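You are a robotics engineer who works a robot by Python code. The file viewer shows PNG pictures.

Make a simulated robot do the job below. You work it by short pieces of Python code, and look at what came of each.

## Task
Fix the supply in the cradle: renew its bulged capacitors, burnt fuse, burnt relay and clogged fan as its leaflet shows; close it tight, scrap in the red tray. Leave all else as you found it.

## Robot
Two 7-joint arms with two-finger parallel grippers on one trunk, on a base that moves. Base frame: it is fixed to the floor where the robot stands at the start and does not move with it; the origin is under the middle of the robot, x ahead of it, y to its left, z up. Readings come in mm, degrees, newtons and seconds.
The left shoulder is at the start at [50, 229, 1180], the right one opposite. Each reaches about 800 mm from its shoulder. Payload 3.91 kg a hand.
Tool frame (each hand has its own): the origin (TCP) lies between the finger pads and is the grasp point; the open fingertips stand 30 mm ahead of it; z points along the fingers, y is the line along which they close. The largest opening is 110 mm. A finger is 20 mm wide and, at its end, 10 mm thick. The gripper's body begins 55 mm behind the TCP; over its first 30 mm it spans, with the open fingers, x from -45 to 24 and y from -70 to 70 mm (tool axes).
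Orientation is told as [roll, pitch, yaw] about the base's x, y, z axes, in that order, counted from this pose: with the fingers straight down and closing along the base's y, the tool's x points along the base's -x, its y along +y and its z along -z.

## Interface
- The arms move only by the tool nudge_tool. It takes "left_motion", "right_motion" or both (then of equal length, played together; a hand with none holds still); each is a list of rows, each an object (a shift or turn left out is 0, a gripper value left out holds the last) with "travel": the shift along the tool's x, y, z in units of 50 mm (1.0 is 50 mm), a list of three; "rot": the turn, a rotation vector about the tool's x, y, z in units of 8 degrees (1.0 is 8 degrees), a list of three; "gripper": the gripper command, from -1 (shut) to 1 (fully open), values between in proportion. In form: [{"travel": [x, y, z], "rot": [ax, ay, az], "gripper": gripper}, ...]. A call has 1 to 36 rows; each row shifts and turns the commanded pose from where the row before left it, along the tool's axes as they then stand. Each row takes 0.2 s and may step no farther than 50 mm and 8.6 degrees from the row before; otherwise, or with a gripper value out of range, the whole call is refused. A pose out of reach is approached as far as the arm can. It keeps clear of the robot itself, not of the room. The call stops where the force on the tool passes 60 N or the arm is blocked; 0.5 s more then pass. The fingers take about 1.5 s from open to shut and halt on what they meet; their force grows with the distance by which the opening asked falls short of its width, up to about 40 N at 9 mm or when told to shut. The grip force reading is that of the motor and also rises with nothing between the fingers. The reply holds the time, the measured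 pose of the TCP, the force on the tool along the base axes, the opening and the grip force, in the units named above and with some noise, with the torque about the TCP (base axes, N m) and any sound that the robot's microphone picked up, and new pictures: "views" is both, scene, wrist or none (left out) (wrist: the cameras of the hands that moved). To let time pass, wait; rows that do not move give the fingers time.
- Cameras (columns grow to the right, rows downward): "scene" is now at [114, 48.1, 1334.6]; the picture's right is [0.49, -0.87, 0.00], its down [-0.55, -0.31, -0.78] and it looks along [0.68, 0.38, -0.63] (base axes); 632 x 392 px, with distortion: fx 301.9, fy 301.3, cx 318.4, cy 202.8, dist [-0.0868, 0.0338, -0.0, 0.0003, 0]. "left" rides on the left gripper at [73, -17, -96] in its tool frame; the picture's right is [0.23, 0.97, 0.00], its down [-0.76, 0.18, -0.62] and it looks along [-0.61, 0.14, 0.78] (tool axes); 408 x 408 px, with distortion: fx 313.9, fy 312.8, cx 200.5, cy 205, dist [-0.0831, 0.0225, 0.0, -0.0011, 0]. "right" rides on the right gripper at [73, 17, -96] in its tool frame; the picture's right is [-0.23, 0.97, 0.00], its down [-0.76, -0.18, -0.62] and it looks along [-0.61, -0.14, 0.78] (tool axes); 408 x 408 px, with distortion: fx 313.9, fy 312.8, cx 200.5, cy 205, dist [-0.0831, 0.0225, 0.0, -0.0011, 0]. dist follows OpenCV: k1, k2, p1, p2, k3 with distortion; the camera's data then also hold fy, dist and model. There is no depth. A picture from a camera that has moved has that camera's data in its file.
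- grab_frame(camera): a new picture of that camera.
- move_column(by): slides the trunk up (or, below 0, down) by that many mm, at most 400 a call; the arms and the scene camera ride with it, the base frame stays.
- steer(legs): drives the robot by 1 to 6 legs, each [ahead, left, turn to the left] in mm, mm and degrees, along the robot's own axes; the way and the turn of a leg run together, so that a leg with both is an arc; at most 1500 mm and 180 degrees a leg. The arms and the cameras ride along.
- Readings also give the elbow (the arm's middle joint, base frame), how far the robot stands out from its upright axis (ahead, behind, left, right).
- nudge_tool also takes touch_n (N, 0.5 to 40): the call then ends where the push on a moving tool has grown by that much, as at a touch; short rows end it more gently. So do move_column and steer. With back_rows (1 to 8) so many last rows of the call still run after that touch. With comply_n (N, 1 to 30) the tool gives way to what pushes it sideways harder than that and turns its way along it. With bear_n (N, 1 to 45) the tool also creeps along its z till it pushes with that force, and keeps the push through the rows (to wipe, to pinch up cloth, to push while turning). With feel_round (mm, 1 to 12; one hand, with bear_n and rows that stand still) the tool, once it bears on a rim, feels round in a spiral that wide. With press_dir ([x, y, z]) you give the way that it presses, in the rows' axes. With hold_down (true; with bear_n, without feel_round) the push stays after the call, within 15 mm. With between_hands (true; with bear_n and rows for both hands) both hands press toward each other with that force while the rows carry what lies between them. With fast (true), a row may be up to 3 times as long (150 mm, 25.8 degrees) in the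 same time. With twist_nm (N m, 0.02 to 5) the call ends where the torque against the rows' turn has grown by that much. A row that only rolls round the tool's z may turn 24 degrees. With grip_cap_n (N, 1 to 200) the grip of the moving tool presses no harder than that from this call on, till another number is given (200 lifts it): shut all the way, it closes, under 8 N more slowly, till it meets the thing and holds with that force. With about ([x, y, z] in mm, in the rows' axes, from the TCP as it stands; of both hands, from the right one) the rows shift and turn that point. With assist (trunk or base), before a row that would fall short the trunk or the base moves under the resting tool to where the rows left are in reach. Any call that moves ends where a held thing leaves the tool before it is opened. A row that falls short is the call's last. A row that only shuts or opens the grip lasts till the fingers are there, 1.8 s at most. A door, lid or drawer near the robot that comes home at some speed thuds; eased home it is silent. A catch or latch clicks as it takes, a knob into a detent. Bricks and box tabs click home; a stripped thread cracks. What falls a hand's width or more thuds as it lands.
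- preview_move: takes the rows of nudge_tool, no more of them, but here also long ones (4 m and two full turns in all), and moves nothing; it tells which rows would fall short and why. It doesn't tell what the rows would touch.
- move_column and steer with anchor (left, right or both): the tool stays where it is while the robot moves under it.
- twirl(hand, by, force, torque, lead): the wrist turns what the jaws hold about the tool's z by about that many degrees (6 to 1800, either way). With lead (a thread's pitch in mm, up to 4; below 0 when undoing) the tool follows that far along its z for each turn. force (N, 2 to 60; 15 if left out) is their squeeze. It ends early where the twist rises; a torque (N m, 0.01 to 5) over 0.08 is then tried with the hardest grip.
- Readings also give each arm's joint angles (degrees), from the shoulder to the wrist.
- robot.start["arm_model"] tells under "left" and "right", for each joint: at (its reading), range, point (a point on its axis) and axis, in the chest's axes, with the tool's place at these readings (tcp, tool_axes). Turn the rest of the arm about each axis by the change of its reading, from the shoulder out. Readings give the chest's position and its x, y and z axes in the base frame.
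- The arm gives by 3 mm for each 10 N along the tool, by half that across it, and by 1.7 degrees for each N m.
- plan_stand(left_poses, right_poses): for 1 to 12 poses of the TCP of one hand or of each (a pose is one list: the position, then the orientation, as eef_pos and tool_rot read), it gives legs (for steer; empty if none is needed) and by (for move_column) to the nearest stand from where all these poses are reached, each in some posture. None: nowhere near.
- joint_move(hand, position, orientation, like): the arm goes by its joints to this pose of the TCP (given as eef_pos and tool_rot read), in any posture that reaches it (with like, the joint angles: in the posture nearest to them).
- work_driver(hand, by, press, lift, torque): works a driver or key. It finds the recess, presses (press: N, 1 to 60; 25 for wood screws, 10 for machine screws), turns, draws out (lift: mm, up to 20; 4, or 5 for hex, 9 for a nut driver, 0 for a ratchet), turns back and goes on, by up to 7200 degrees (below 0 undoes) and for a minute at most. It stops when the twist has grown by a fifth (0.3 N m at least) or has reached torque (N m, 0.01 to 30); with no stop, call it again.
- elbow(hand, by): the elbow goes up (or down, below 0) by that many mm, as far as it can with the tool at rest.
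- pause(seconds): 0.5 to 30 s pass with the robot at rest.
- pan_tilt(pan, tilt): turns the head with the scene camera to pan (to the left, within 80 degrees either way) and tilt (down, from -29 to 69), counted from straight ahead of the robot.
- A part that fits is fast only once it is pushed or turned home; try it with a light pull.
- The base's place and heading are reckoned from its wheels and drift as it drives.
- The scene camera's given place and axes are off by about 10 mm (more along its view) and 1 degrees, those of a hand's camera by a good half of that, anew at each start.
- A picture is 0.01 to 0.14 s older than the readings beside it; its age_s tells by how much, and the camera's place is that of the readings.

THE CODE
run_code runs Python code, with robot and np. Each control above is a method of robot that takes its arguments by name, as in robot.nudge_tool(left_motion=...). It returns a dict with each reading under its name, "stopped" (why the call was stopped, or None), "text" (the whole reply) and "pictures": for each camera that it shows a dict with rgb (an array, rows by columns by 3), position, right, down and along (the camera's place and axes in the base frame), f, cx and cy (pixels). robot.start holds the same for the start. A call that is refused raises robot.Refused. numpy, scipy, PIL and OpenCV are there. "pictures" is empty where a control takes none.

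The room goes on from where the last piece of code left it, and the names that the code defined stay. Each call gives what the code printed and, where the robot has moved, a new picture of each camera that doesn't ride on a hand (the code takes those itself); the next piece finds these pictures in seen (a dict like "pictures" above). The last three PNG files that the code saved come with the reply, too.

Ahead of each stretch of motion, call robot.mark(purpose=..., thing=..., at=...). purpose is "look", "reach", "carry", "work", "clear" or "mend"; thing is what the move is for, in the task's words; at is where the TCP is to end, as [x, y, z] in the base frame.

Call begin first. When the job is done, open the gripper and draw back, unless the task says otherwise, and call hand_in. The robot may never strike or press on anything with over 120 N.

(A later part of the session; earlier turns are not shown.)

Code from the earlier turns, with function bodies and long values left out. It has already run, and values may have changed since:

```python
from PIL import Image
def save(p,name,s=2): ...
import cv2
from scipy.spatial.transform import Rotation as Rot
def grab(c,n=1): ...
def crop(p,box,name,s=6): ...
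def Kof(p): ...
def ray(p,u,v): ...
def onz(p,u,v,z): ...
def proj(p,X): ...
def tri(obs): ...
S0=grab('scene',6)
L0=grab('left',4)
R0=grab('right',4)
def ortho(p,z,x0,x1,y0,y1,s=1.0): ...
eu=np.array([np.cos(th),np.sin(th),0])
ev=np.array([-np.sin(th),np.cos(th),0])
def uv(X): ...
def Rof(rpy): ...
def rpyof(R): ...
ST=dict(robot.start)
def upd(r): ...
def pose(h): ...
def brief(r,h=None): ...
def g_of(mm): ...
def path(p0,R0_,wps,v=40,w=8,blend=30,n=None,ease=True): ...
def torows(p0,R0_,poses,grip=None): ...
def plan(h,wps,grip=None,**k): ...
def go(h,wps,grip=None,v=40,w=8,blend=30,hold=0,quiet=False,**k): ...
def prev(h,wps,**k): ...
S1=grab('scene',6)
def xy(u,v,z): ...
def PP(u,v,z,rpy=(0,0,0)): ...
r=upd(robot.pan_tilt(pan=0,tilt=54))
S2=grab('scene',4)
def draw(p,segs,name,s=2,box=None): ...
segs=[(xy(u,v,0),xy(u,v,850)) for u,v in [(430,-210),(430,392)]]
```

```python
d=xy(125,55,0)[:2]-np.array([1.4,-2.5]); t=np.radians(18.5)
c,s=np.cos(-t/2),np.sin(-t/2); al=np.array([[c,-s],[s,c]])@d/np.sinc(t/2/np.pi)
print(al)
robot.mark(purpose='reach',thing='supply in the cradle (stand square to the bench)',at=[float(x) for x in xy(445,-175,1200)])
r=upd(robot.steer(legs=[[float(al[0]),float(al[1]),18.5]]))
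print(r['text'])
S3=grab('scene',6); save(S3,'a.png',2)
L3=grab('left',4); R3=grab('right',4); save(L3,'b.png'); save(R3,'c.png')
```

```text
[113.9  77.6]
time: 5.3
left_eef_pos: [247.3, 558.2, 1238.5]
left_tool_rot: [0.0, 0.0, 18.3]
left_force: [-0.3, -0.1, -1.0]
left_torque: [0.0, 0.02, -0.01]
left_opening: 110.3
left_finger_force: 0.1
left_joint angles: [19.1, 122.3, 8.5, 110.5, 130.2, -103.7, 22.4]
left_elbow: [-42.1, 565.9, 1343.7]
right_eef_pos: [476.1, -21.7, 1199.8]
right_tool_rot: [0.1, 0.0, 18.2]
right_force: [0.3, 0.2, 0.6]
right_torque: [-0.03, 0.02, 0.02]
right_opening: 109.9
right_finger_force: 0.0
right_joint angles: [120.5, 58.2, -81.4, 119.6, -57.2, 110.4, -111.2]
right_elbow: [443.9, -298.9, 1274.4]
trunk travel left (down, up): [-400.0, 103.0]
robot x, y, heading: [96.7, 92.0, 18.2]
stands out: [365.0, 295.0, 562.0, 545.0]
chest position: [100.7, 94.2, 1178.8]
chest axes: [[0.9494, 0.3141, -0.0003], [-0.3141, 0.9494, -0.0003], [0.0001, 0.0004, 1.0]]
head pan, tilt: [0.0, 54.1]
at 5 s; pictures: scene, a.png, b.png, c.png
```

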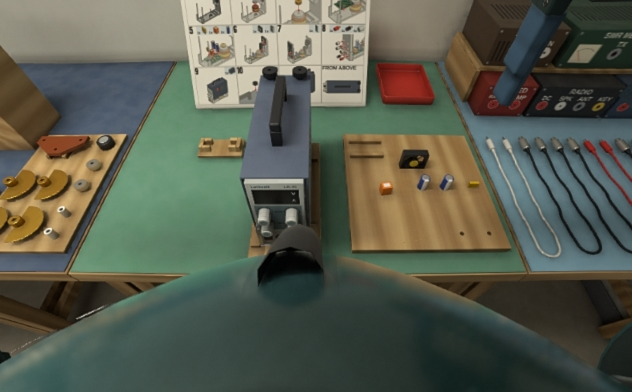

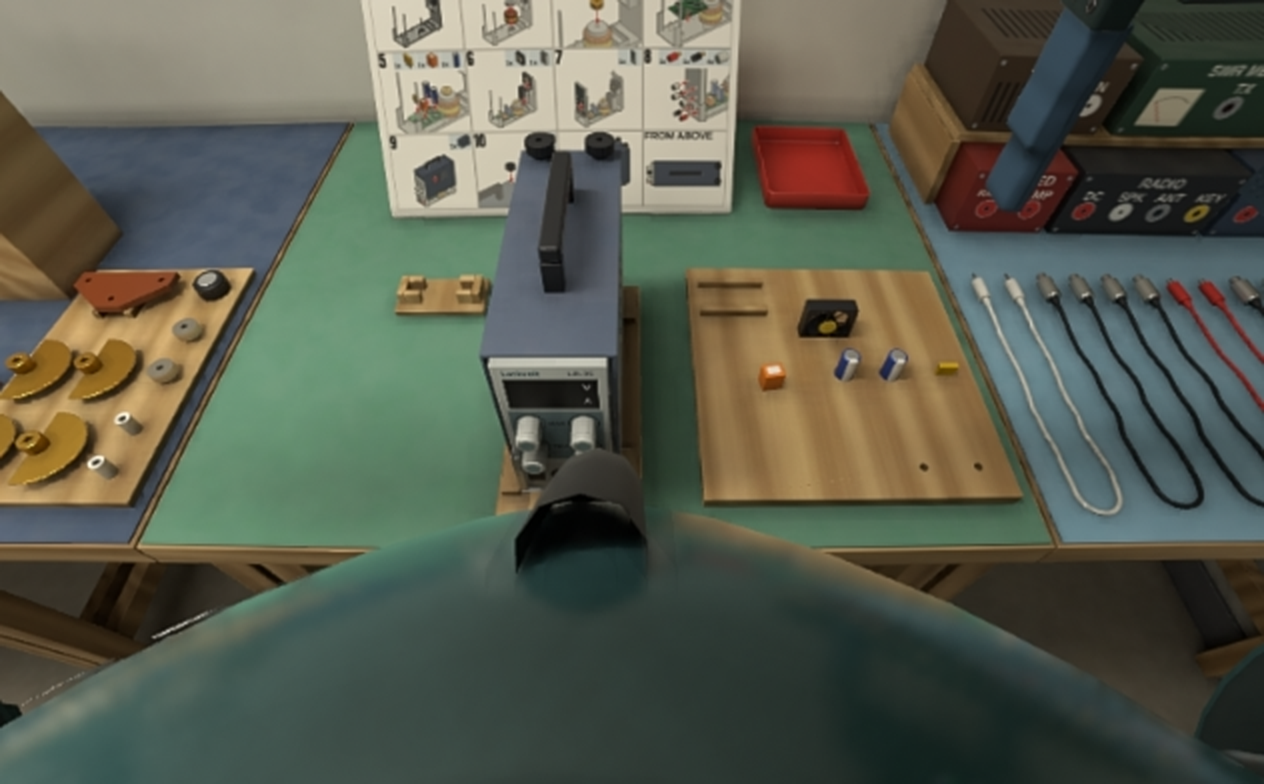

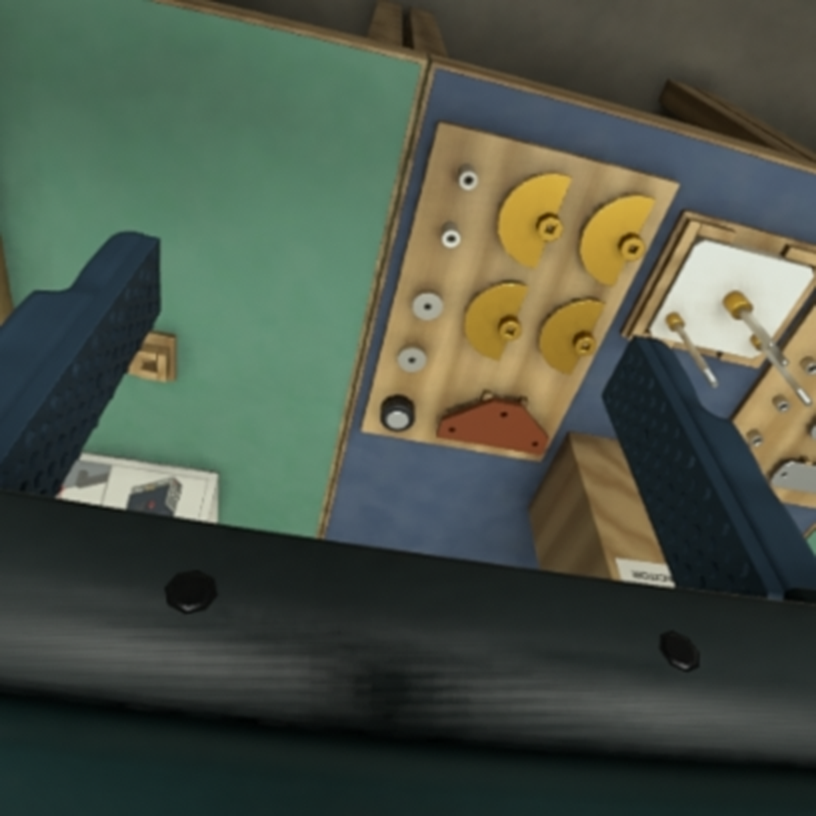

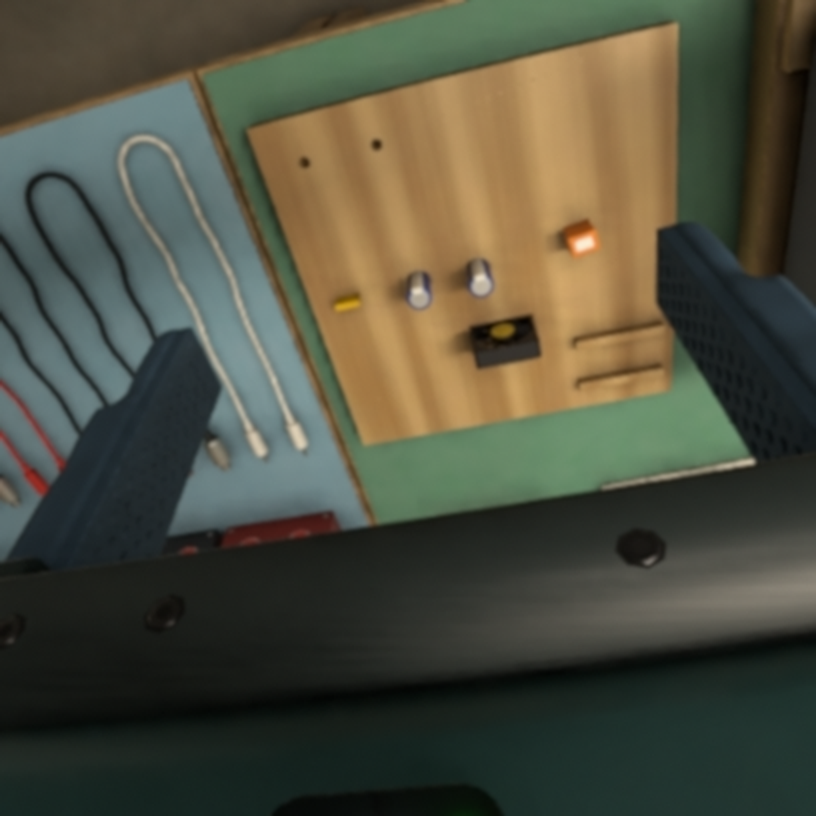

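```python
TH=18.3
Rw=Rot.from_euler('z',-TH,degrees=True).as_matrix()   # base -> work
def toW(p):
    q=dict(p)
    for k in ('position','right','down','along'): q[k]=Rw@np.array(p[k],float)
    return q
def pose(h): return Rw@np.array(ST[h+'_eef_pos'],float),Rw@Rof(ST[h+'_tool_rot'])
_grab=grab
def grab(c,n=3):
    p=toW(_grab(c,n)); p['cam']=c
    if c!='scene': p['tcp'],p['R']=pose(c); p['open']=ST[c+'_opening']
    return p
def mark(purpose,thing,at): robot.mark(purpose=purpose,thing=thing,at=[round(float(x),1) for x in Rw.T@np.array(at,float)])
def brief(r,h=None):
    hs=[h] if h else ['left','right']
    print('t',r.get('time'),'stopped:',r.get('stopped'),'chest z',r['chest position'][2])
    for h in hs:
        p,R=pose(h)
        print(' ',h,p,rpyof(R),'F',Rw@np.array(r[h+'_force']),'T',[round(float(x),2) for x in Rw@np.array(r[h+'_torque'])],'open',r[h+'_opening'],'ff',r[h+'_finger_force'],'q',r[h+'_joint angles'])
    known=('time','left_eef','left_tool','left_force:','left_torque','left_open','left_finger','left_joint','left_elbow','right_eef','right_tool','right_force:','right_torque','right_open','right_finger','right_joint','right_elbow','trunk travel','robot x','stands out','chest','head pan')
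    for l in r['text'].split('\n'):
        if not l.startswith(known): print('  >',l)
S0,S1,S2,S3,L0,L3,R0,R3=[toW(p) for p in (S0,S1,S2,S3,L0,L3,R0,R3)]
L3['tcp'],L3['R']=pose('left');R3['tcp'],R3['R']=pose('right');L3['cam']='left';R3['cam']='right'
AM=robot.start['arm_model']
def fk(h,q):
    m=AM[h];R=np.eye(3);t=np.zeros(3);pts=[]
    for i in range(7):
        a=np.array(m['axis'][i]);a=a/np.linalg.norm(a);c=np.array(m['point'][i])
        pts.append(R@c+t)
        Ri=Rot.from_rotvec(a*np.radians(q[i]-m['at'][i])).as_matrix()
        t=t+R@(c-Ri@c);R=R@Ri
    C=Rw@np.array(ST['chest axes']).T; c0=Rw@np.array(ST['chest position'])
    return C@(R@np.array(m['tcp'])+t)+c0, C@R@np.array(m['tool_axes']).T, [C@p+c0 for p in pts]
for h in ('left','right'):
    p,R,pts=fk(h,ST[h+'_joint angles']); print(h,p,rpyof(R),pose(h)[0],rpyof(pose(h)[1]),'shoulder',pts[1])
print('leaf BL',tri([(S1,249,162),(S2,71,118),(S3,196,108),(L3,109,236.5)]))
print('leaf BR',tri([(S1,389.5,175),(S2,238,83),(S3,365.5,105.5)]))
print('screw L',tri([(S1,307.5,132.5),(S2,120,57),(S3,269.5,70)]))
print('screw R',tri([(S1,330,134.5),(S2,149.5,52),(S3,299.5,70)]))
print('top FL',tri([(S1,269,201),(S2,102.5,147),(S3,240.5,178)]))
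print('top FR',tri([(S1,320,206.5),(S2,162.5,134),(S3,308,178)]))
print('hole',tri([(S1,487.5,291.5),(S2,355,158.5),(S3,488.5,233),(R3,152,81),(R0,169,213)]))
for u,v in [(255,60),(401,66.5)]:
    d=ray(S1,u,v); 
    for vv in (345,-45): print(S1['position']+d*(vv-S1['position'][1])/d[1])
```

```text
left [ 411.4  451.7 1237.5] [ 0. -0.  0.] [ 410.1  452.3 1238.5] [0. 0. 0.] shoulder [ 175.2  286.8 1178.7]
right [ 445.1 -171.5 1198.2] [ 0.1  0.  -0. ] [ 445.2 -170.1 1199.8] [ 0.1  0.  -0.1] shoulder [ 175.2 -171.2 1178.9]
leaf BL (array([824.7, 351.5, 874.8]), [array([1.7, 0.5]), array([-1.5,  1.2]), array([-1.2,  1.1]), array([-1.3,  2.5])])
leaf BR (array([851.7, -53.3, 863.7]), [array([2. , 0.7]), array([-1.6,  0.1]), array([-0.6, -0.4])])
screw L (array([ 675.1,  137.1, 1059.1]), [array([2.9, 0.6]), array([-2.6,  0.9]), array([-1.1, -1. ])])
screw R (array([ 680.1,   90.4, 1056.3]), [array([3.3, 0.8]), array([-3.1,  1. ]), array([-1. , -1.2])])
top FL (array([ 467.9,  152.5, 1040.9]), [array([3.1, 0.4]), array([-2.8,  1.2]), array([-1.1, -0.7])])
top FR (array([ 466.7,   72.2, 1042.4]), [array([2.6, 1.1]), array([-2.4,  0.3]), array([-0.9, -0.8])])
hole (array([ 483.7, -236.6,  874.8]), [array([4.4, 2.8]), array([0. , 1.1]), array([4.1, 2. ]), array([6.9, 2.8]), array([3.8, 1.3])])
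[ 930.9  345.  1133.9]
[  -9.8  -45.  1367.4]
[-5538.6   345.   2720.2]
[1056.6  -45.  1106. ]
at 5 s; pictures: none, as the robot has not moved
```

```python
tgt=[735,245,1125];Rt=Rof([0,-32,-18])
prev('left',[([560,330,1210],Rof([0,-12,-8])),(tgt,Rt)],blend=100)
mark('look','leaflet (on the way to the thumb screws)',tgt)
r=go('left',[([560,330,1210],Rof([0,-12,-8])),(tgt,Rt)],blend=100)
L4=grab('left',8)
def up(p,name,s=3,box=(0,0,408,300)):
    im=Image.fromarray(p['rgb']).crop(box); im.resize((im.width*s,im.height*s),Image.BICUBIC).rotate(180).save(name)
up(L4,'a.png',3)
```

```text
every row is in reach
t 8.1 stopped: None chest z 1181.1
  left [ 735.9  246.  1126.3] [  0.1 -31.8 -17.7] F [-0.3 -0.1 -0.1] T [0.01, -0.06, 0.01] open 110.3 ff 0.1 q [-52.5, 147.2, 51.1, 84.6, 109.2, -49.5, 26.0]
  > left joints allow a turn about the tool's z of: [200.0, -140.0]
at 8 s; pictures: scene, a.png
```

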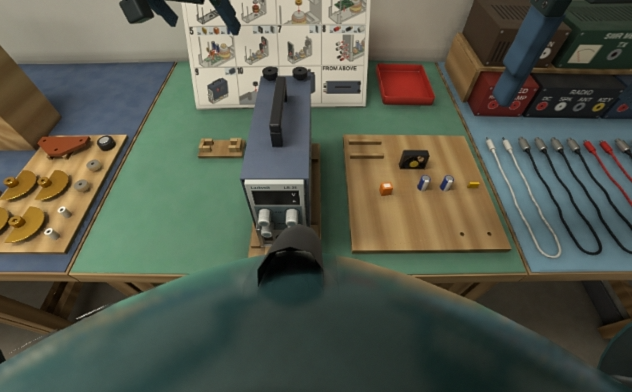

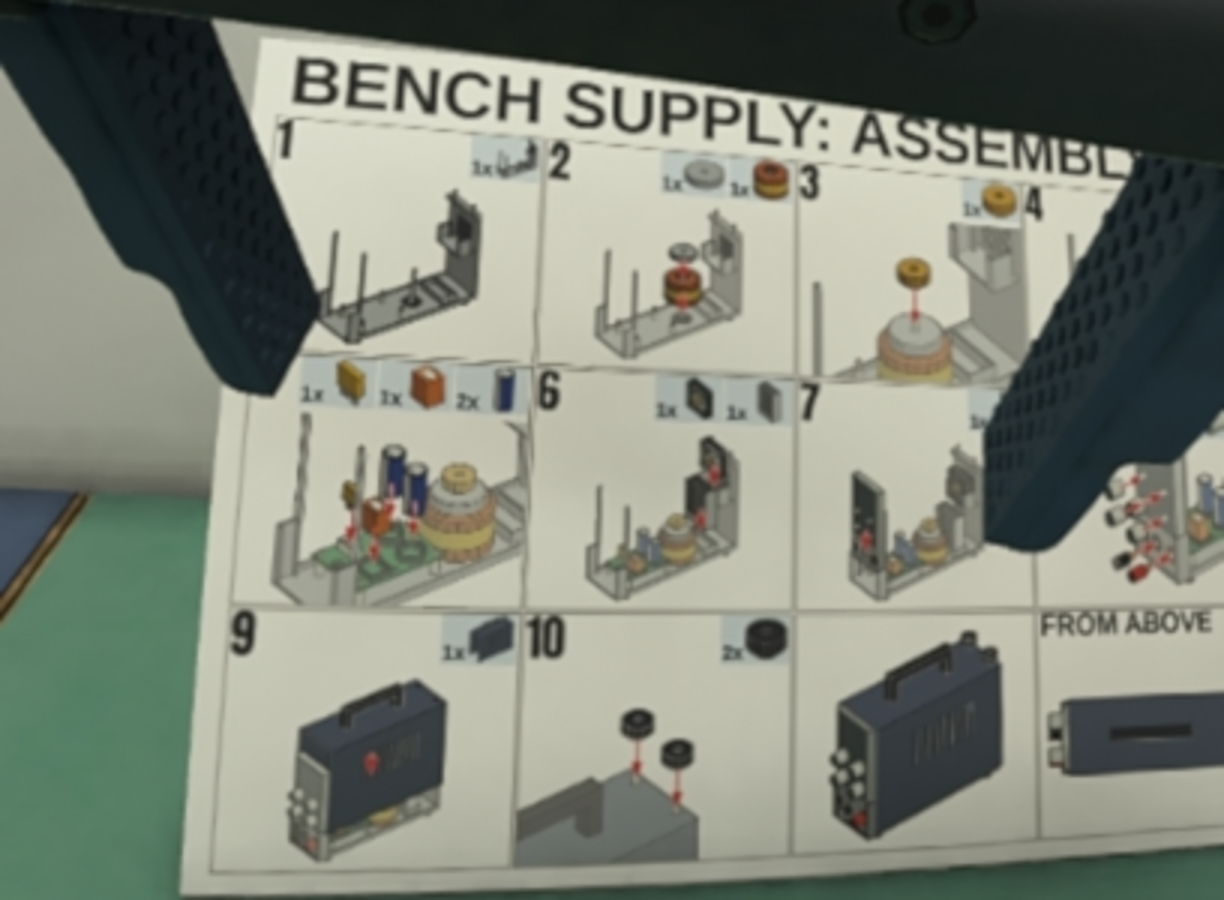

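```python
L4=grab('left',24)
def sharp(p,box,name,s=10,amt=1.5,sig=1.0,rot=180):
    im=p['rgb'][box[1]:box[3],box[0]:box[2]].astype(np.float32)
    b=cv2.GaussianBlur(im,(0,0),sig); im=np.clip(im+amt*(im-b),0,255).astype(np.uint8)
    im=Image.fromarray(im); im=im.resize((im.width*s,im.height*s),Image.BICUBIC)
    if rot: im=im.rotate(rot)
    im.save(name)
sharp(L4,(228,95,335,185),'a.png',10)
sharp(L4,(138,95,235,185),'b.png',10)
sharp(L4,(138,175,325,260),'c.png',7)
```

```text
at 8 s; pictures: a.png, b.png, c.png
```

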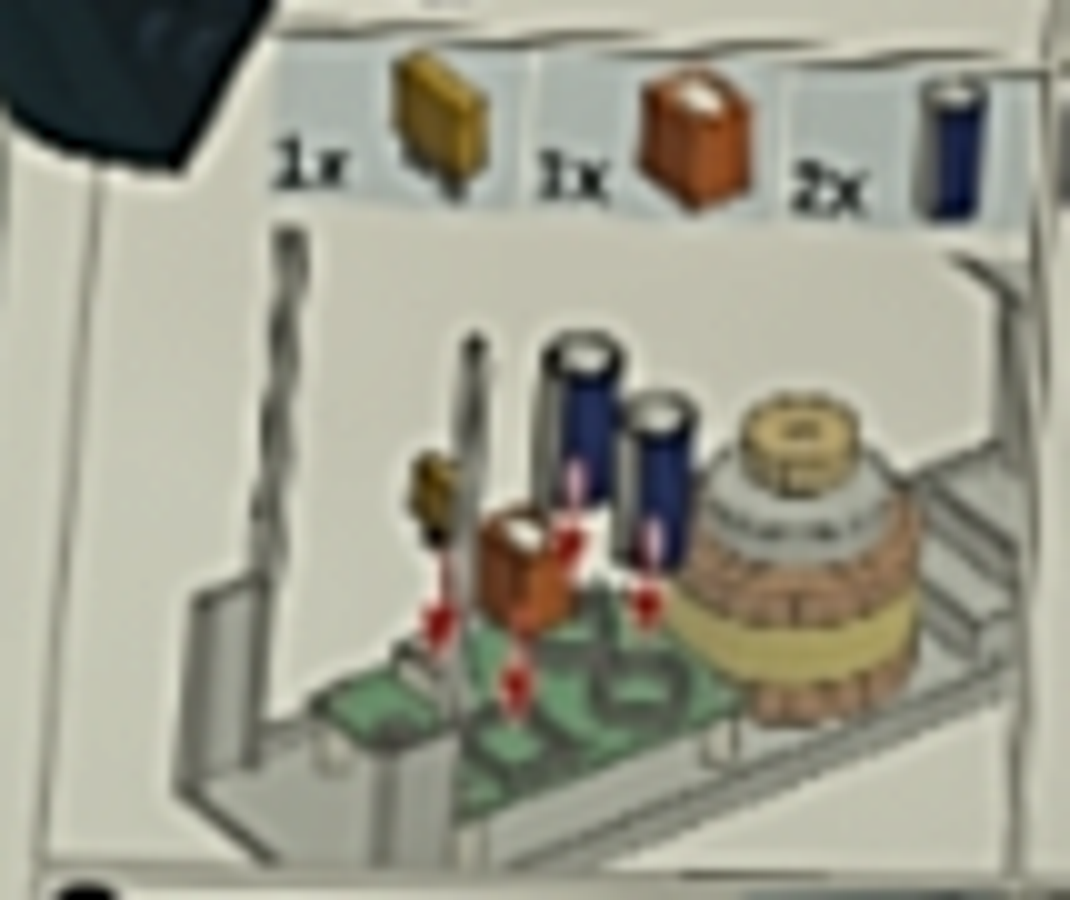

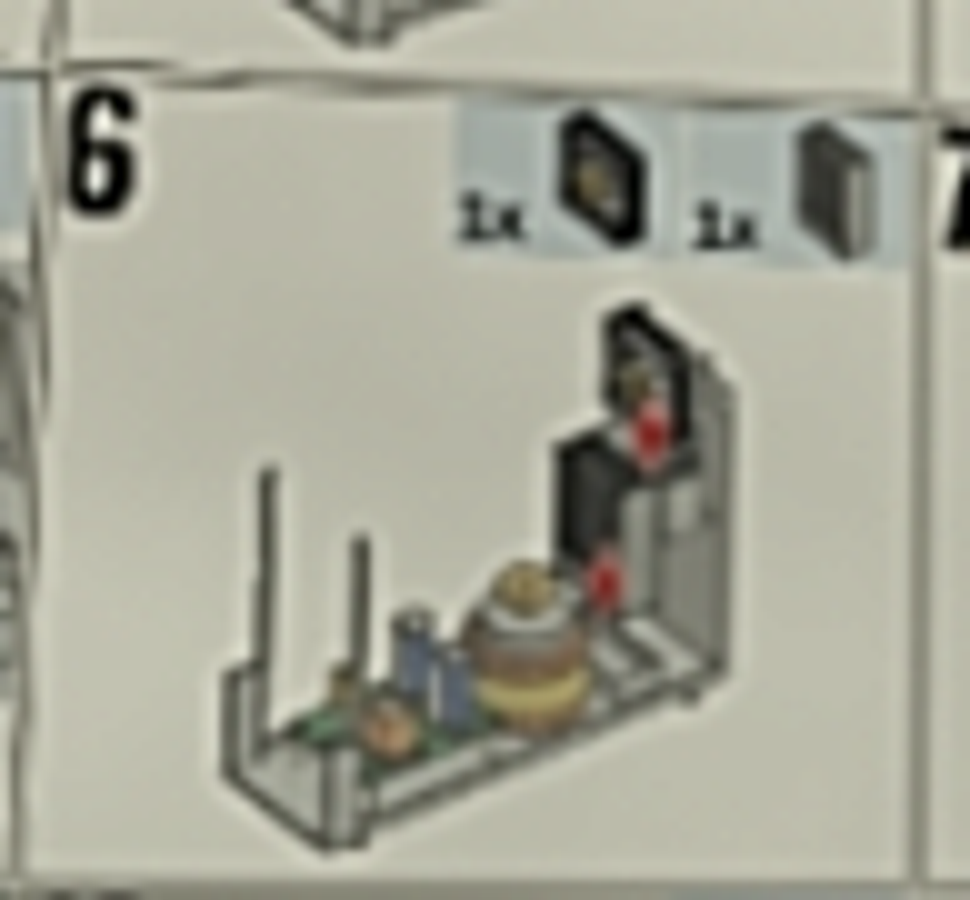

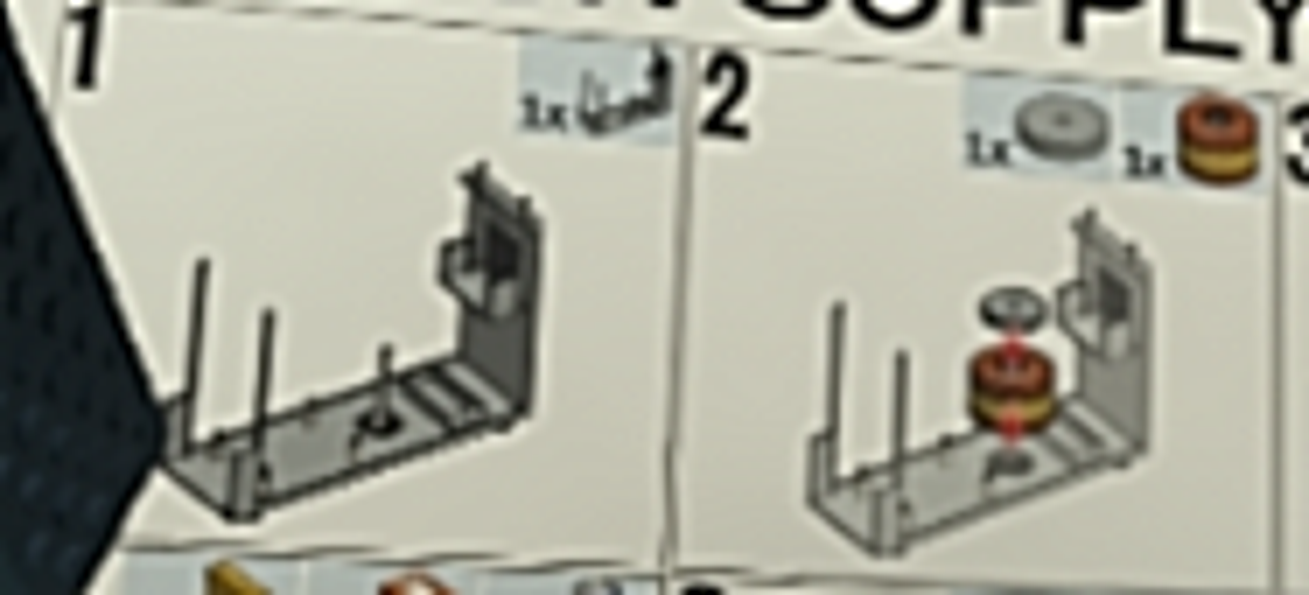

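```python
tgt=[670,138,1150];Rt=Rof([0,0,0])
prev('left',[(tgt,Rt)])
mark('reach','left thumb nut of the cover',tgt)
r=go('left',[(tgt,Rt)],grip=50,v=30,w=6)
L5=grab('left',8); up(L5,'a.png',3)
```

```text
left hand would fall short: row 2, 3, 4, 5, 6 (row 2: joint 1, 2 at its end (1 is at the shoulder); short by 5.0 mm and 1.0 degrees; another posture of the arm reaches the last pose; with assist the robot looks for a place from which the rows are in reach)
t 9.1 stopped: None chest z 1180.2
  left [ 716.7  217.6 1131.5] [ -1.3 -23.5 -12.8] F [-0.3 -0.3 -0.4] T [0.04, -0.03, 0.02] open 50.5 ff 0.0 q [-66.4, 146.6, 77.0, 81.4, 97.1, -72.9, 34.7]
  > left hand out of reach, approached as far as the arm can: row 3 (row 3: joint 1, 2 at its end (1 is at the shoulder); short by 12.0 mm and 3.0 degrees)
  > left joints allow a turn about the tool's z of: [200.0, -130.0]
at 9 s; pictures: scene, a.png
```

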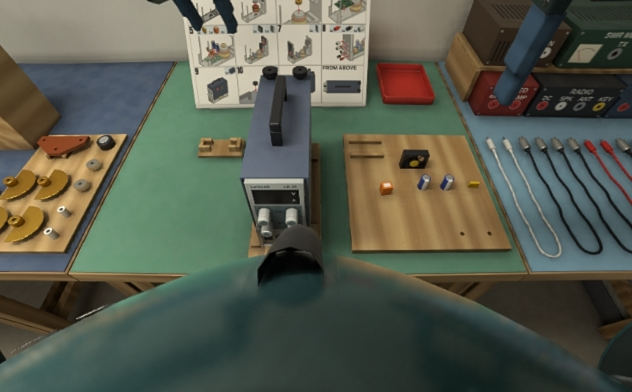

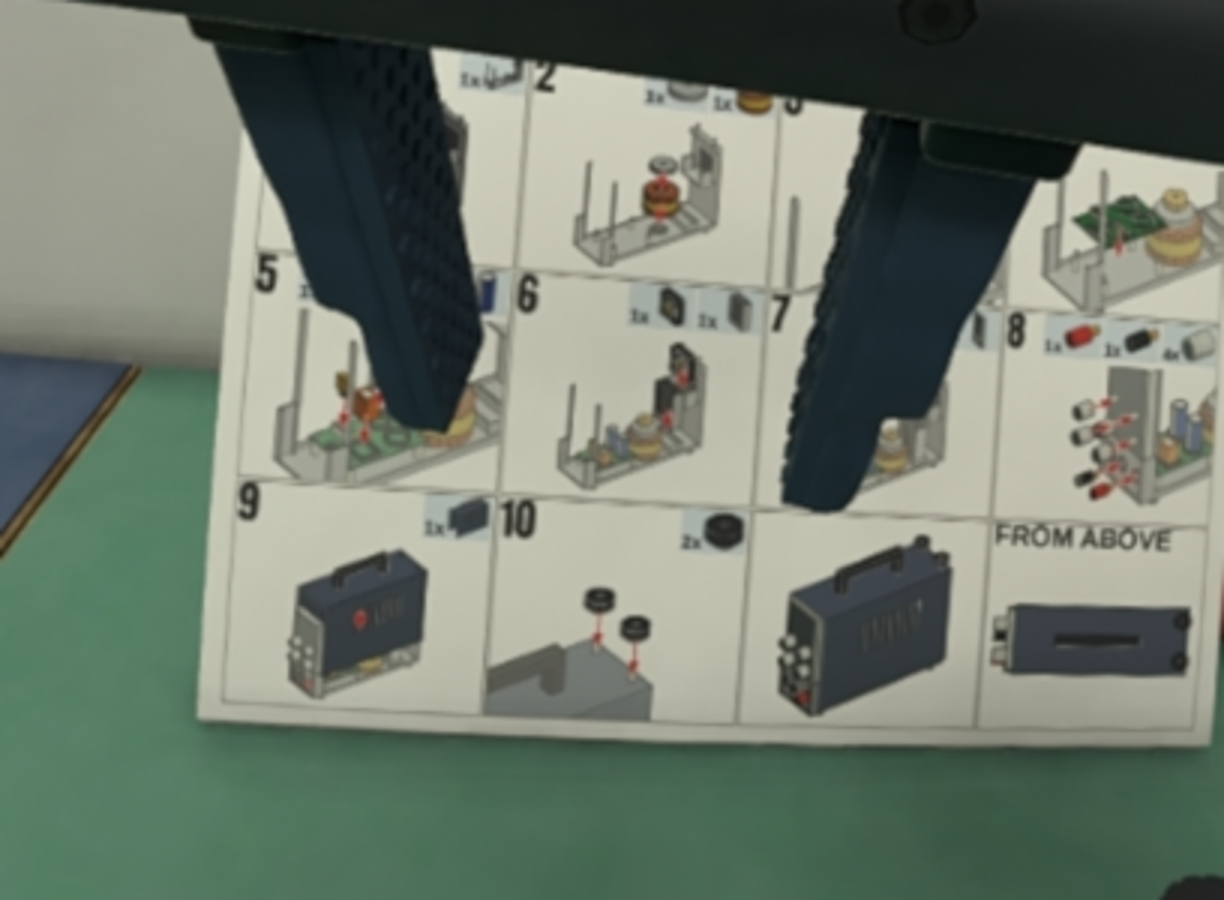

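```python
from scipy.optimize import least_squares
def ik(h,p,R,q0,wq=0.002):
    rg=np.array(AM[h]['range']);q0=np.clip(np.array(q0,float),rg[:,0]+2.1,rg[:,1]-2.1)
    def f(q):
        pp,RR,_=fk(h,q)
        return np.r_[pp-p,np.degrees(Rot.from_matrix(R.T@RR).as_rotvec())*3,wq*(q-q0)]
    s=least_squares(f,q0,bounds=(rg[:,0]+2,rg[:,1]-2))
    return s.x,np.linalg.norm(s.fun[:6])
qn=np.array(ST['left_joint angles'])
for tg in ([670,138,1150],[676,137,1055],[570,113,1080],[570,113,1250],[550,330,1060]):
    for q0 in ([100,20,-80,80,-90,90,-70],[100,20,-80,80,90,-90,70]):
        q,e=ik('left',np.array(tg,float),Rof([0,0,0]),q0); print(tg,q,round(e,1),'elbow',fk('left',q)[2][3])
qe,_=ik('left',np.array([650,150,1160.]),Rof([0,0,0]),[100,20,-80,80,90,-90,70]);print(qe)
for a in np.linspace(0,1,9):
    p,R,pts=fk('left',qn+(qe-qn)*a);print(p,rpyof(R),pts[3])
```

```text
[670, 138, 1150] [ 102.8   14.1  -80.4   62.2  -84.7  106.9 -130.1] 0.0 elbow [ 470.2  344.4 1251. ]
[670, 138, 1150] [ 103.2   14.2  -81.2   62.2   96.  -106.5   49.9] 0.0 elbow [ 469.7  344.7 1252.9]
[676, 137, 1055] [  94.5   16.6  -85.1   67.7  -88.3   97.4 -128.6] 0.0 elbow [ 474.8  357.1 1205.9]
[676, 137, 1055] [ 94.7  16.6 -85.4  67.7  91.9 -97.2  51.4] 0.0 elbow [ 474.8  357.1 1206.6]
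[570, 113, 1080] [  96.5   22.7  -82.    94.7  -83.1   99.9 -107. ] 0.0 elbow [ 464.5  389.4 1216. ]
[570, 113, 1080] [ 97.6  22.9 -83.4  94.7  97.8 -98.9  72.8] 0.0 elbow [ 463.6  390.  1221.2]
[570, 113, 1250] [ 115.9   16.4  -78.6   76.   -68.7  113.  -113.5] 0.0 elbow [ 443.9  356.3 1316.1]
[570, 113, 1250] [ 115.9   16.3  -78.6   76.   111.3 -113.    66.5] 0.0 elbow [ 443.9  356.2 1316.2]
[550, 330, 1060] [  94.3   59.5  -82.3  109.3  -84.1  100.  -129.6] 0.0 elbow [ 346.6  544.9 1196. ]
[550, 330, 1060] [ 95.2  59.6 -83.4 109.3  96.2 -99.5  50.4] 0.0 elbow [ 346.2  545.  1198.2]
[ 104.    18.3  -80.3   69.3   97.9 -107.7   53.3]
[ 715.5  217.5 1134.1] [ -1.4 -23.7 -12.8] [ 421.9  442.1 1283.9]
[ 695.9  435.5 1210.4] [  3.1 -28.4  11.3] [ 332.5  512.3 1323.8]
[ 609.8  601.  1217.4] [ -5.4 -26.3  37.5] [ 244.   564.6 1301.7]
[ 540.1  672.1 1142.8] [-16.  -13.9  54.3] [ 194.3  593.3 1231.3]
[ 540.8  639.7 1046. ] [-23.7   2.3  55.8] [ 205.3  594.9 1147.7]
[596.4 527.4 997.8] [-29.4  13.9  44.2] [ 271.4  569.  1092.3]
[ 651.1  380.1 1020.6] [-30.3  16.1  26.2] [ 362.6  518.3 1094.1]
[ 667.   244.  1086.2] [-20.7  10.3  10.2] [ 437.9  448.4 1156.2]
[ 650.  150. 1160.] [-0. -0.  0.] [ 463.8  366.7 1256.2]
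at 9 s; pictures: none, as the robot has not moved
```

```python
def go(h,wps,grip=None,v=40,w=8,blend=30,hold=0,quiet=False,check=True,**k):
    rows=plan(h,wps,grip,v=v,w=w,blend=blend)+[{'travel':[0,0,0]}]*hold
    if check:
        t=robot.preview_move(**{h+'_motion':rows})['text']
        if 'every row is in reach' not in t: raise RuntimeError(t)
    r=upd(robot.nudge_tool(**{h+'_motion':rows},**k))
    if not quiet: brief(r,h)
    return r
tgt=[460,420,1170];Rt=Rof([0,-10,0])
mark('mend','left arm posture (shoulder at its end) on the way to the thumb nuts',tgt)
r=go('left',[(tgt,Rt)],v=48)
qn=np.array(ST['left_joint angles'])
qe,_=ik('left',np.array([660,145,1150.]),Rof([0,0,0]),[100,20,-80,80,90,-90,70]);print(qe)
for a in np.linspace(0,1,9):
    p,R,pts=fk('left',qn+(qe-qn)*a);print(p,rpyof(R),pts[3])
```

```text
t 11.1 stopped: None chest z 1179.9
  left [ 460.   420.3 1170.2] [ -0.2 -10.4  -0.2] F [ 0.2 -0.2  0.9] T [0.03, -0.02, 0.02] open 50.5 ff 0.0 q [-27.0, 98.7, 60.0, 121.2, 108.1, -104.9, 40.1]
  > left joints allow a turn about the tool's z of: [210.0, -130.0]
[ 103.2   16.6  -81.    66.6   96.8 -106.6   52. ]
[ 459.2  420.2 1169.9] [ -0.2 -10.4  -0.2] [ 211.5  592.5 1232.4]
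[ 464.7  466.3 1148.7] [-12.1  -8.2  14. ] [ 189.   598.9 1182.1]
[ 482.3  480.6 1112. ] [-23.7  -2.3  21.4] [ 196.9  593.8 1126.7]
[ 517.   457.2 1076.4] [-32.6   4.7  21.5] [ 234.4  576.9 1081.3]
[ 561.4  400.2 1057.3] [-37.7  10.   16. ] [ 293.2  548.7 1059.2]
[ 601.6  322.8 1060.1] [-37.3  12.4   8.3] [ 359.9  510.6 1068. ]
[ 628.8  243.5 1079.6] [-30.3  11.9   1.9] [ 419.4  464.6 1108.3]
[ 645.2  180.5 1108.7] [-17.1   8.3  -0.9] [ 458.2  413.1 1173.5]
[ 660.  145. 1150.] [-0. -0.  0.] [ 467.6  358.6 1251.9]
at 11 s; pictures: scene
```

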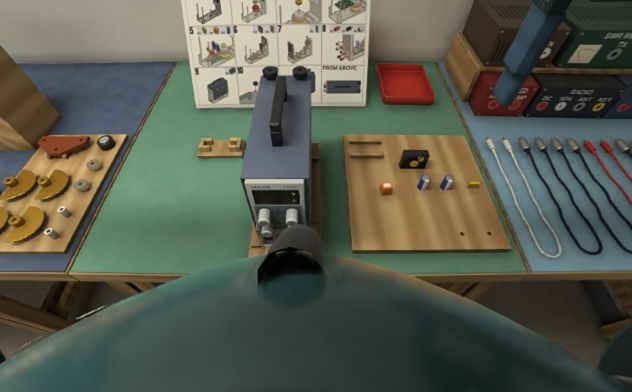

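```python
for tg in ([500,390,1160],[520,360,1150],[540,320,1160]):
    qe,e=ik('left',np.array(tg,float),Rof([0,-5,0]),[95,65,-75,110,100,-100,50]);print(tg,qe,e)
    for a in np.linspace(0,1,5):
        p,R,pts=fk('left',qn+(qe-qn)*a);print('   ',p,rpyof(R),pts[3])
```

```text
[500, 390, 1160] [ 102.5   70.6  -71.   113.7  103.5 -112.6   46.1] 1.567961098488194e-05
    [ 459.2  420.2 1169.9] [ -0.2 -10.4  -0.2] [ 211.5  592.5 1232.4]
    [ 450.1  451.6 1155.3] [-5.5 -8.9  8.6] [ 189.5  598.3 1199.8]
    [ 460.4  444.3 1137.9] [-10.4  -6.4   9.4] [ 208.1  597.1 1167.9]
    [ 482.5  413.6 1138. ] [-9.4 -5.   4.5] [ 252.6  588.9 1168.1]
    [ 500.  390. 1160.] [-0. -5.  0.] [ 289.8  574.9 1212.4]
[520, 360, 1150] [ 101.6   65.   -72.9  112.3  101.9 -110.1   49.8] 1.4414032915654336e-05
    [ 459.2  420.2 1169.9] [ -0.2 -10.4  -0.2] [ 211.5  592.5 1232.4]
    [ 453.3  451.4 1148.9] [-7.3 -8.5 10.1] [ 190.4  598.6 1192. ]
    [ 470.3  435.4 1126.6] [-13.3  -5.5  10.7] [ 217.3  595.2 1155.2]
    [ 498.7  391.9 1126.4] [-11.7  -4.1   4.9] [ 273.3  582.1 1159. ]
    [ 520.  360. 1150.] [-0. -5.  0.] [ 317.7  561.5 1215.6]
[540, 320, 1160] [ 103.1   56.6  -74.1  108.3  102.  -110.    54.4] 2.577503090963085e-05
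    [ 459.2  420.2 1169.9] [ -0.2 -10.4  -0.2] [ 211.5  592.5 1232.4]
    [ 456.1  452.7 1144.7] [-10.1  -7.9  12.2] [ 191.4  598.8 1180.7]
    [ 481.9  425.  1120.9] [-17.7  -3.9  12.4] [ 231.6  591.  1138. ]
    [ 517.   363.7 1127.2] [-15.2  -2.6   4.9] [ 303.6  569.2 1150.3]
    [ 540.  320. 1160.] [-0. -5. -0.] [ 354.2  536.8 1227.8]
at 11 s; pictures: none, as the robot has not moved
```

```python
def jmove(h,p,R,like):
    r=upd(robot.joint_move(hand=h,position=[float(x) for x in Rw.T@np.array(p,float)],orientation=[float(x) for x in rpyof(Rw.T@R)],like=[float(x) for x in like])); brief(r,h); return r
mark('reach','left thumb nut of the cover',[660,138,1150])
r=jmove('left',[540,320,1160],Rof([0,-5,0]),qe)
if r['stopped'] is None and ST['left_joint angles'][0]>60:
    L6=grab('left',6); up(L6,'b.png',3)
    r=go('left',[([660,138,1150],Rof([0,0,0]))])
    L5=grab('left',8); up(L5,'a.png',3)
```

```text
t 15.9 stopped: None chest z 1180.4
  left [ 540.8  320.5 1159.5] [-0.  -4.8 -0.1] F [-0.4  0.3  0.7] T [-0.01, 0.03, 0.01] open 50.5 ff 0.1 q [102.6, 56.7, -73.4, 108.3, 101.8, -110.3, 54.4]
t 17.9 stopped: None chest z 1179.4
  left [ 658.8  137.4 1152.1] [ 0.  -0.1  0.2] F [-0.6 -0.5  0.2] T [0.03, -0.02, -0.01] open 50.5 ff 0.0 q [106.7, 16.1, -87.0, 66.3, 101.8, -103.3, 52.1]
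  > left joints allow a turn about the tool's z of: [220.0, -120.0]
at 18 s; pictures: scene, b.png, a.png
```

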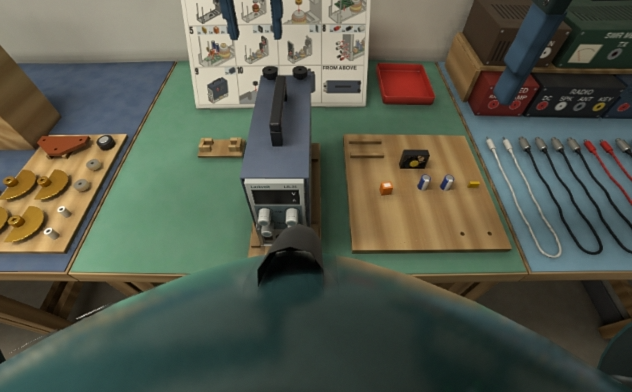

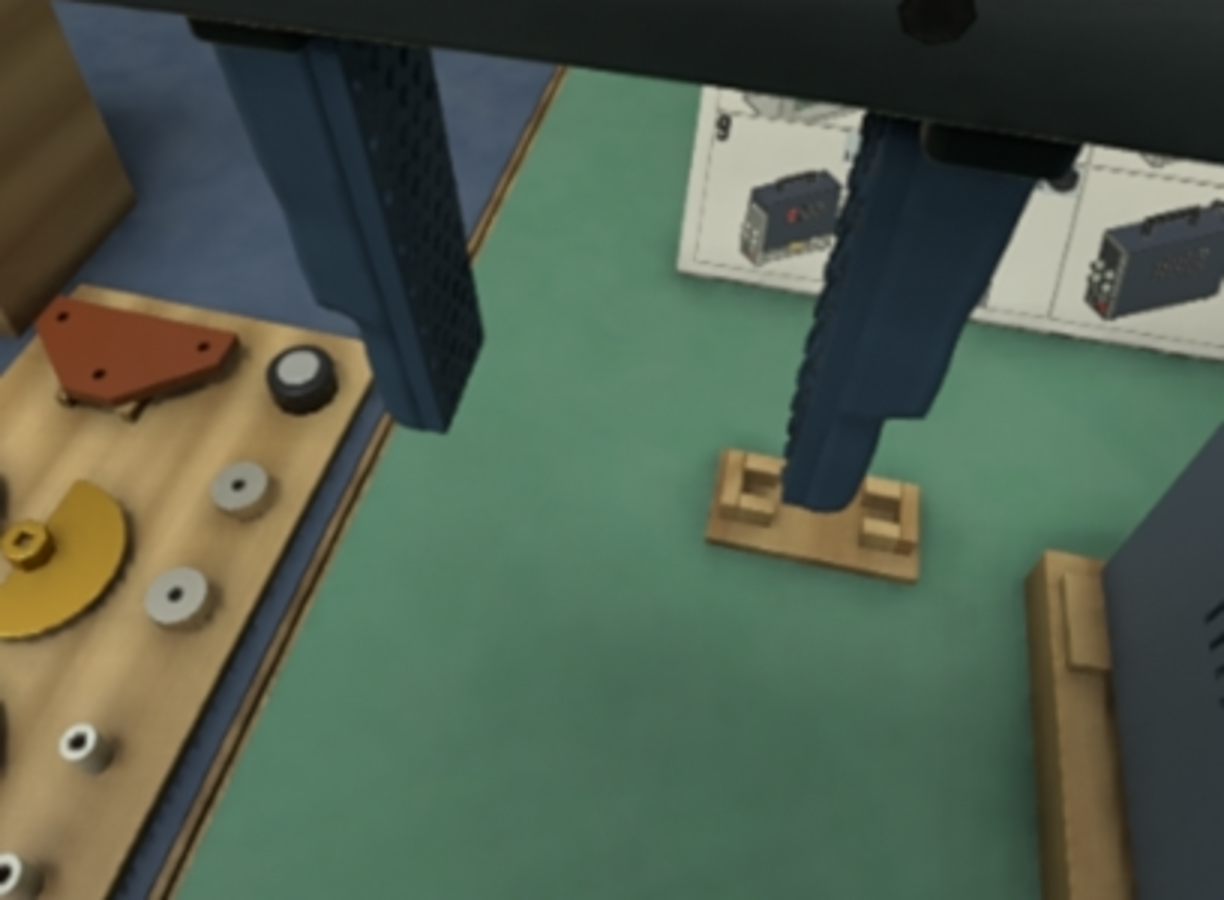

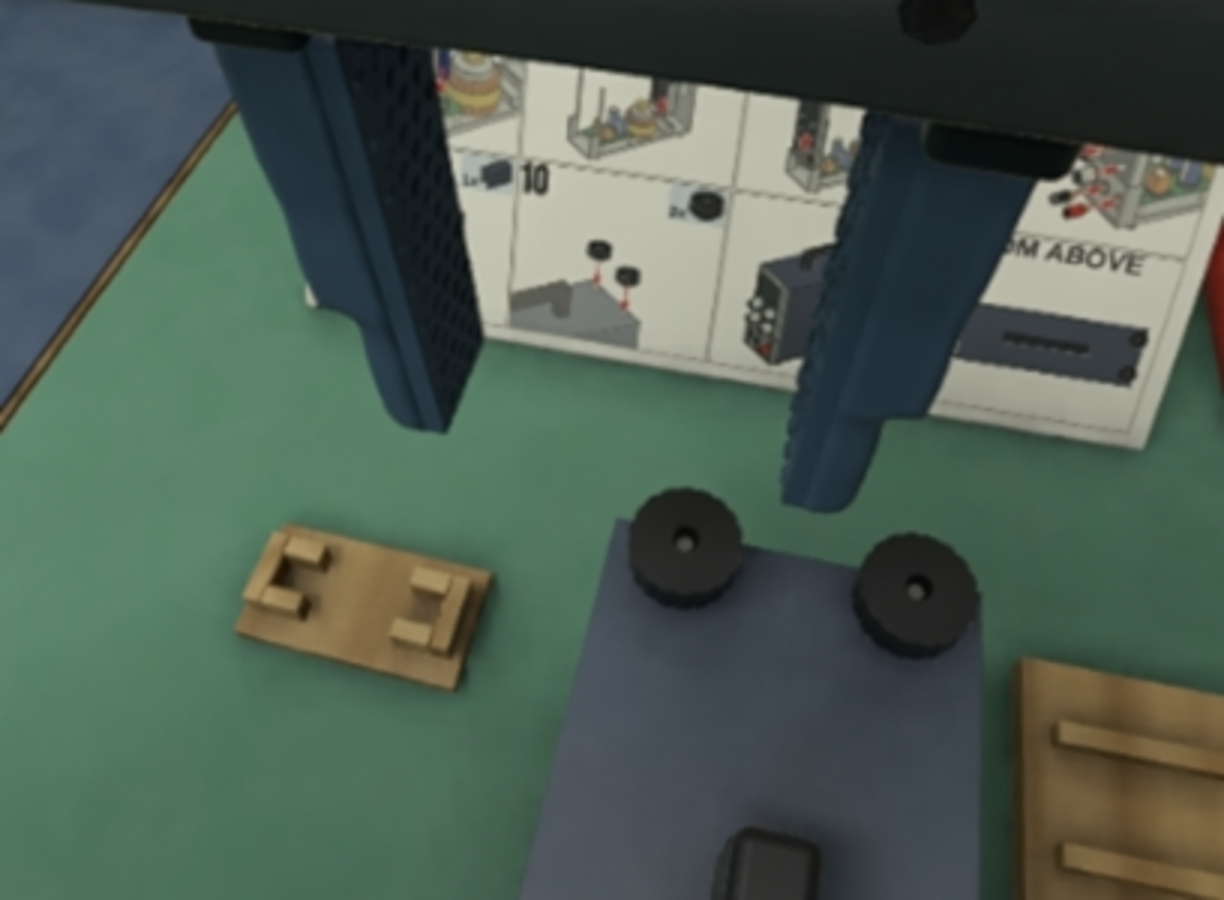

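```python
def U(X,Y,s=3,box=(0,0,408,300)): return (box[2]-X/s-0.5, box[3]-Y/s-0.5)
def N(X,Y,s=2,box=(0,0,0,0)): return (box[0]+X/s-0.5, box[1]+Y/s-0.5)
for p in (S0,S1,S2,S3): p['cam']='scene'
def axes(p): return np.stack([p['right'],p['down'],p['along']],1)
# nominal mounts
MN={}
for c,p in (('left',L5),('right',R3)):
    MN[c]=(p['R'].T@(p['position']-p['tcp']),p['R'].T@axes(p)); print(c,MN[c][0],np.round(MN[c][1].T,4).tolist())
def fake(c,tcp,R,base):
    q=dict(base);A=R@MN[c][1];q.update(position=np.array(tcp,float)+R@MN[c][0],right=A[:,0],down=A[:,1],along=A[:,2],tcp=np.array(tcp,float),R=R);return q
L5o=fake('left',[716.7,217.6,1131.5],Rof([-1.3,-23.5,-12.8]),L5)
CAL={c:np.zeros(6) for c in ('scene','left','right')}
def cal(p,e=None,n=None):
    e=CAL[p['cam']] if e is None else e
    if n is not None: e=e+n
    A=axes(p);q=dict(p);q['position']=p['position']+A@e[:3];A=A@Rot.from_rotvec(np.radians(e[3:])).as_matrix()
    q['right'],q['down'],q['along']=A.T;return q
IM=dict(S1=S1,S2=S2,S3=S3,L3=L3,L4=L4,L5=L5,L5o=L5o,L6=L6,R3=R3)
OBS={
 'leafBL':dict(L4=U(181,893),L6=U(678,270),L5o=U(197,718),L3=N(218,522),S3=N(392,217),S1=N(498,324),S2=N(143,237)),
 'leafBR':dict(L5=U(1142,447),L5o=U(1209,744),S3=N(731,211),S1=N(779,350),S2=N(476,166)),
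 'g10':dict(L4=U(523,610),L5o=U(495,494),L5=U(520,158)),
 'g11':dict(L4=U(795,609),L5o=U(752,511),L5=U(731,191),L6=U(1085,167)),
 'hFL':dict(L6=U(706,540),L5=U(236,629),S3=N(395,313),S1=N(485,393)),
 'hFR':dict(L6=U(916,581),L5=U(455,687)),
 'hBR':dict(L6=U(920,485),L5=U(494,572)),
 'hBL':dict(L6=U(724,450),L5=U(285,524),L3=N(175,380)),
 'nutL':dict(L5=U(685,539),S3=N(539,140),S1=N(615,265),S2=N(240,114)),
 'nutR':dict(L5=U(919,587),S3=N(599,140),S1=N(660,269),S2=N(299,104)),
 'bBL':dict(L5=U(1021,659),S3=N(687,269),S1=N(733,391),R3=N(672,392)),
 'bFL':dict(S3=N(705,499),S1=N(711,573),R3=N(678,25),S2=N(481,399)),
 'hole1':dict(S3=N(924,467),S1=N(921,576),S2=N(665,328),R3=N(377,145)),
 'hole2':dict(S3=N(978,466),S1=N(975,583),S2=N(710,317),R3=N(305,162)),
 'nb1':dict(L6=U(238,485),L3=N(411,360),S3=N(186,327)),
 'nb2':dict(L6=U(175,595),L3=N(427,306),S3=N(163,368)),
 'nb3':dict(L6=U(78,743),L3=N(451,239),S3=N(122,418)),
 'nb4':dict(L6=U(203,347),L3=N(451,430)),
}
FING=[('L5',[10,25.25,30],U(445,432)),('L5',[-10,25.25,30],U(484,340)),('L5',[10,-25.25,30],U(783,500))]
def BA(verbose=True,sig=0.6):
    names=list(OBS);ims=list(IM);cams=['scene','left','right']
    X0=np.array([tri([(cal(IM[i]),*o) for i,o in OBS[n].items()])[0] for n in names])
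    def un(x): return x[:18].reshape(3,6),x[18:18+6*len(ims)].reshape(-1,6),x[18+6*len(ims):].reshape(-1,3)
    byim={i:[(k,OBS[n][i]) for k,n in enumerate(names) if i in OBS[n]] for i in ims}
    def f(x,rep=False):
        E,Nn,X=un(x);res=[]
        for j,i in enumerate(ims):
            if byim[i]:
                q=cal(IM[i],E[cams.index(IM[i]['cam'])],Nn[j]); d=proj(q,X[[k for k,_ in byim[i]]])-np.array([o for _,o in byim[i]]);res.append(d.ravel()/sig)
                if rep: print(i,{names[k]:np.round(e,1).tolist() for (k,_),e in zip(byim[i],d) if np.abs(e).max()>1.0},np.round(Nn[j],2).tolist())
            big=i in('S1','S2')
            res.append(Nn[j]/(np.array([4,4,1,.3,.3,.3]) if big else np.array([.5,.5,.5,.12,.12,.12])))
        for i,t,o in FING:
            p=IM[i];d=proj(cal(p,E[cams.index(p['cam'])]),p['tcp']+p['R']@np.array(t,float))[0]-o;res.append(d/2.0)
            if rep: print('finger',i,t,d)
        res+= [E[0]/np.array([7,7,10,.8,.8,.8]),E[1]/np.array([4,4,5,.5,.5,.5]),E[2]/np.array([4,4,5,.5,.5,.5])]
        return np.concatenate(res)
    s=least_squares(f,np.r_[np.array([CAL[c] for c in cams]).ravel(),np.zeros(6*len(ims)),X0.ravel()],loss='soft_l1',f_scale=2,x_scale='jac',max_nfev=40)
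    E,Nn,X=un(s.x);C=np.linalg.inv(s.jac.T@s.jac);sd=np.sqrt(np.diag(C));sE,_,sX=un(sd)
    for k,c in enumerate(cams): CAL[c]=E[k].copy();print(c,np.round(E[k],2).tolist(),np.round(sE[k],2).tolist())
    if verbose: f(s.x,True)
    global PT; PT={n:X[k] for k,n in enumerate(names)}
    global SD; SD={n:sX[k] for k,n in enumerate(names)}
BA()
for n in PT: print(n,PT[n],SD[n])
```

```text
left [ 73.  -17.4 -93.6] [[0.2257, 0.9741, 0.0006], [-0.7612, 0.1768, -0.624], [-0.6079, 0.1403, 0.7815]]
right [ 74.5  15.7 -93.1] [[-0.2268, 0.9739, 0.0006], [-0.7616, -0.177, -0.6235], [-0.6071, -0.1418, 0.7819]]
scene [6.65, 8.51, -18.65, -0.01, 0.59, 0.27] [2.52, 3.36, 2.85, 0.32, 0.26, 0.26]
left [1.36, 0.43, -2.65, -0.47, -0.21, 0.08] [0.86, 1.06, 1.78, 0.32, 0.23, 0.23]
right [-3.63, 0.54, -1.63, -0.04, -0.53, 0.13] [3.35, 3.05, 3.11, 0.34, 0.39, 0.37]
S1 {} [1.76, -0.53, 0.01, -0.0, 0.09, 0.1]
S2 {} [-0.47, 2.09, 0.1, 0.09, 0.24, 0.1]
S3 {} [0.01, 0.01, -0.06, -0.01, -0.04, -0.03]
L3 {'leafBL': [-0.2, -23.4]} [-0.05, 0.17, 0.05, -0.05, -0.03, 0.06]
L4 {} [0.17, -0.29, 0.03, 0.09, 0.03, 0.06]
L5 {} [0.13, 0.1, -0.02, -0.05, 0.1, -0.04]
L5o {} [-0.02, 0.17, -0.11, -0.04, 0.01, -0.01]
L6 {} [-0.18, -0.15, -0.01, 0.04, -0.11, -0.07]
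R3 {} [-0.05, 0.01, -0.02, -0.0, -0.03, 0.01]
finger L5 [10, 25.25, 30] [-1. -1.]
finger L5 [-10, 25.25, 30] [-1.3  2.5]
finger L5 [10, -25.25, 30] [ 1.9 -1. ]
leafBL [839.9 348.3 864.2] [3.2 1.9 3.3]
leafBR [849.8 -71.2 861.9] [3.  2.  3.2]
g10 [890.3 240.8 943.5] [3.6 1.4 3.1]
g11 [889.8 140.6 945.1] [3.2 1.4 2.8]
hFL [672.9 304.  864.1] [2.4 1.7 2.7]
hFR [673.7 208.6 863.3] [2.3 1.6 3.1]
hBR [722.8 207.9 865.5] [2.6 1.6 3.3]
hBL [721.1 303.5 865.6] [2.6 1.8 2.9]
nutL [ 667.2  126.2 1062.7] [1.5 0.9 2.3]
nutR [ 667.6   77.6 1062.1] [1.5 1.  2.2]
bBL [733.2  -9.7 868.2] [2.4 1.7 3.2]
bFL [449.8  -8.7 866.9] [2.4 1.8 3.9]
hole1 [ 477.2 -203.2  870.3] [3.  2.3 4.9]
hole2 [ 476.3 -252.1  871.6] [3.3 2.7 5.3]
nb1 [636.7 511.9 883.9] [2.9 2.3 3.6]
nb2 [582.5 512.5 882.7] [2.7 2.3 3.5]
nb3 [517.9 514.  890.5] [2.4 2.1 3.3]
nb4 [702.2 565.8 889.3] [3.7 2.8 4.6]
at 18 s; pictures: none, as the robot has not moved
```

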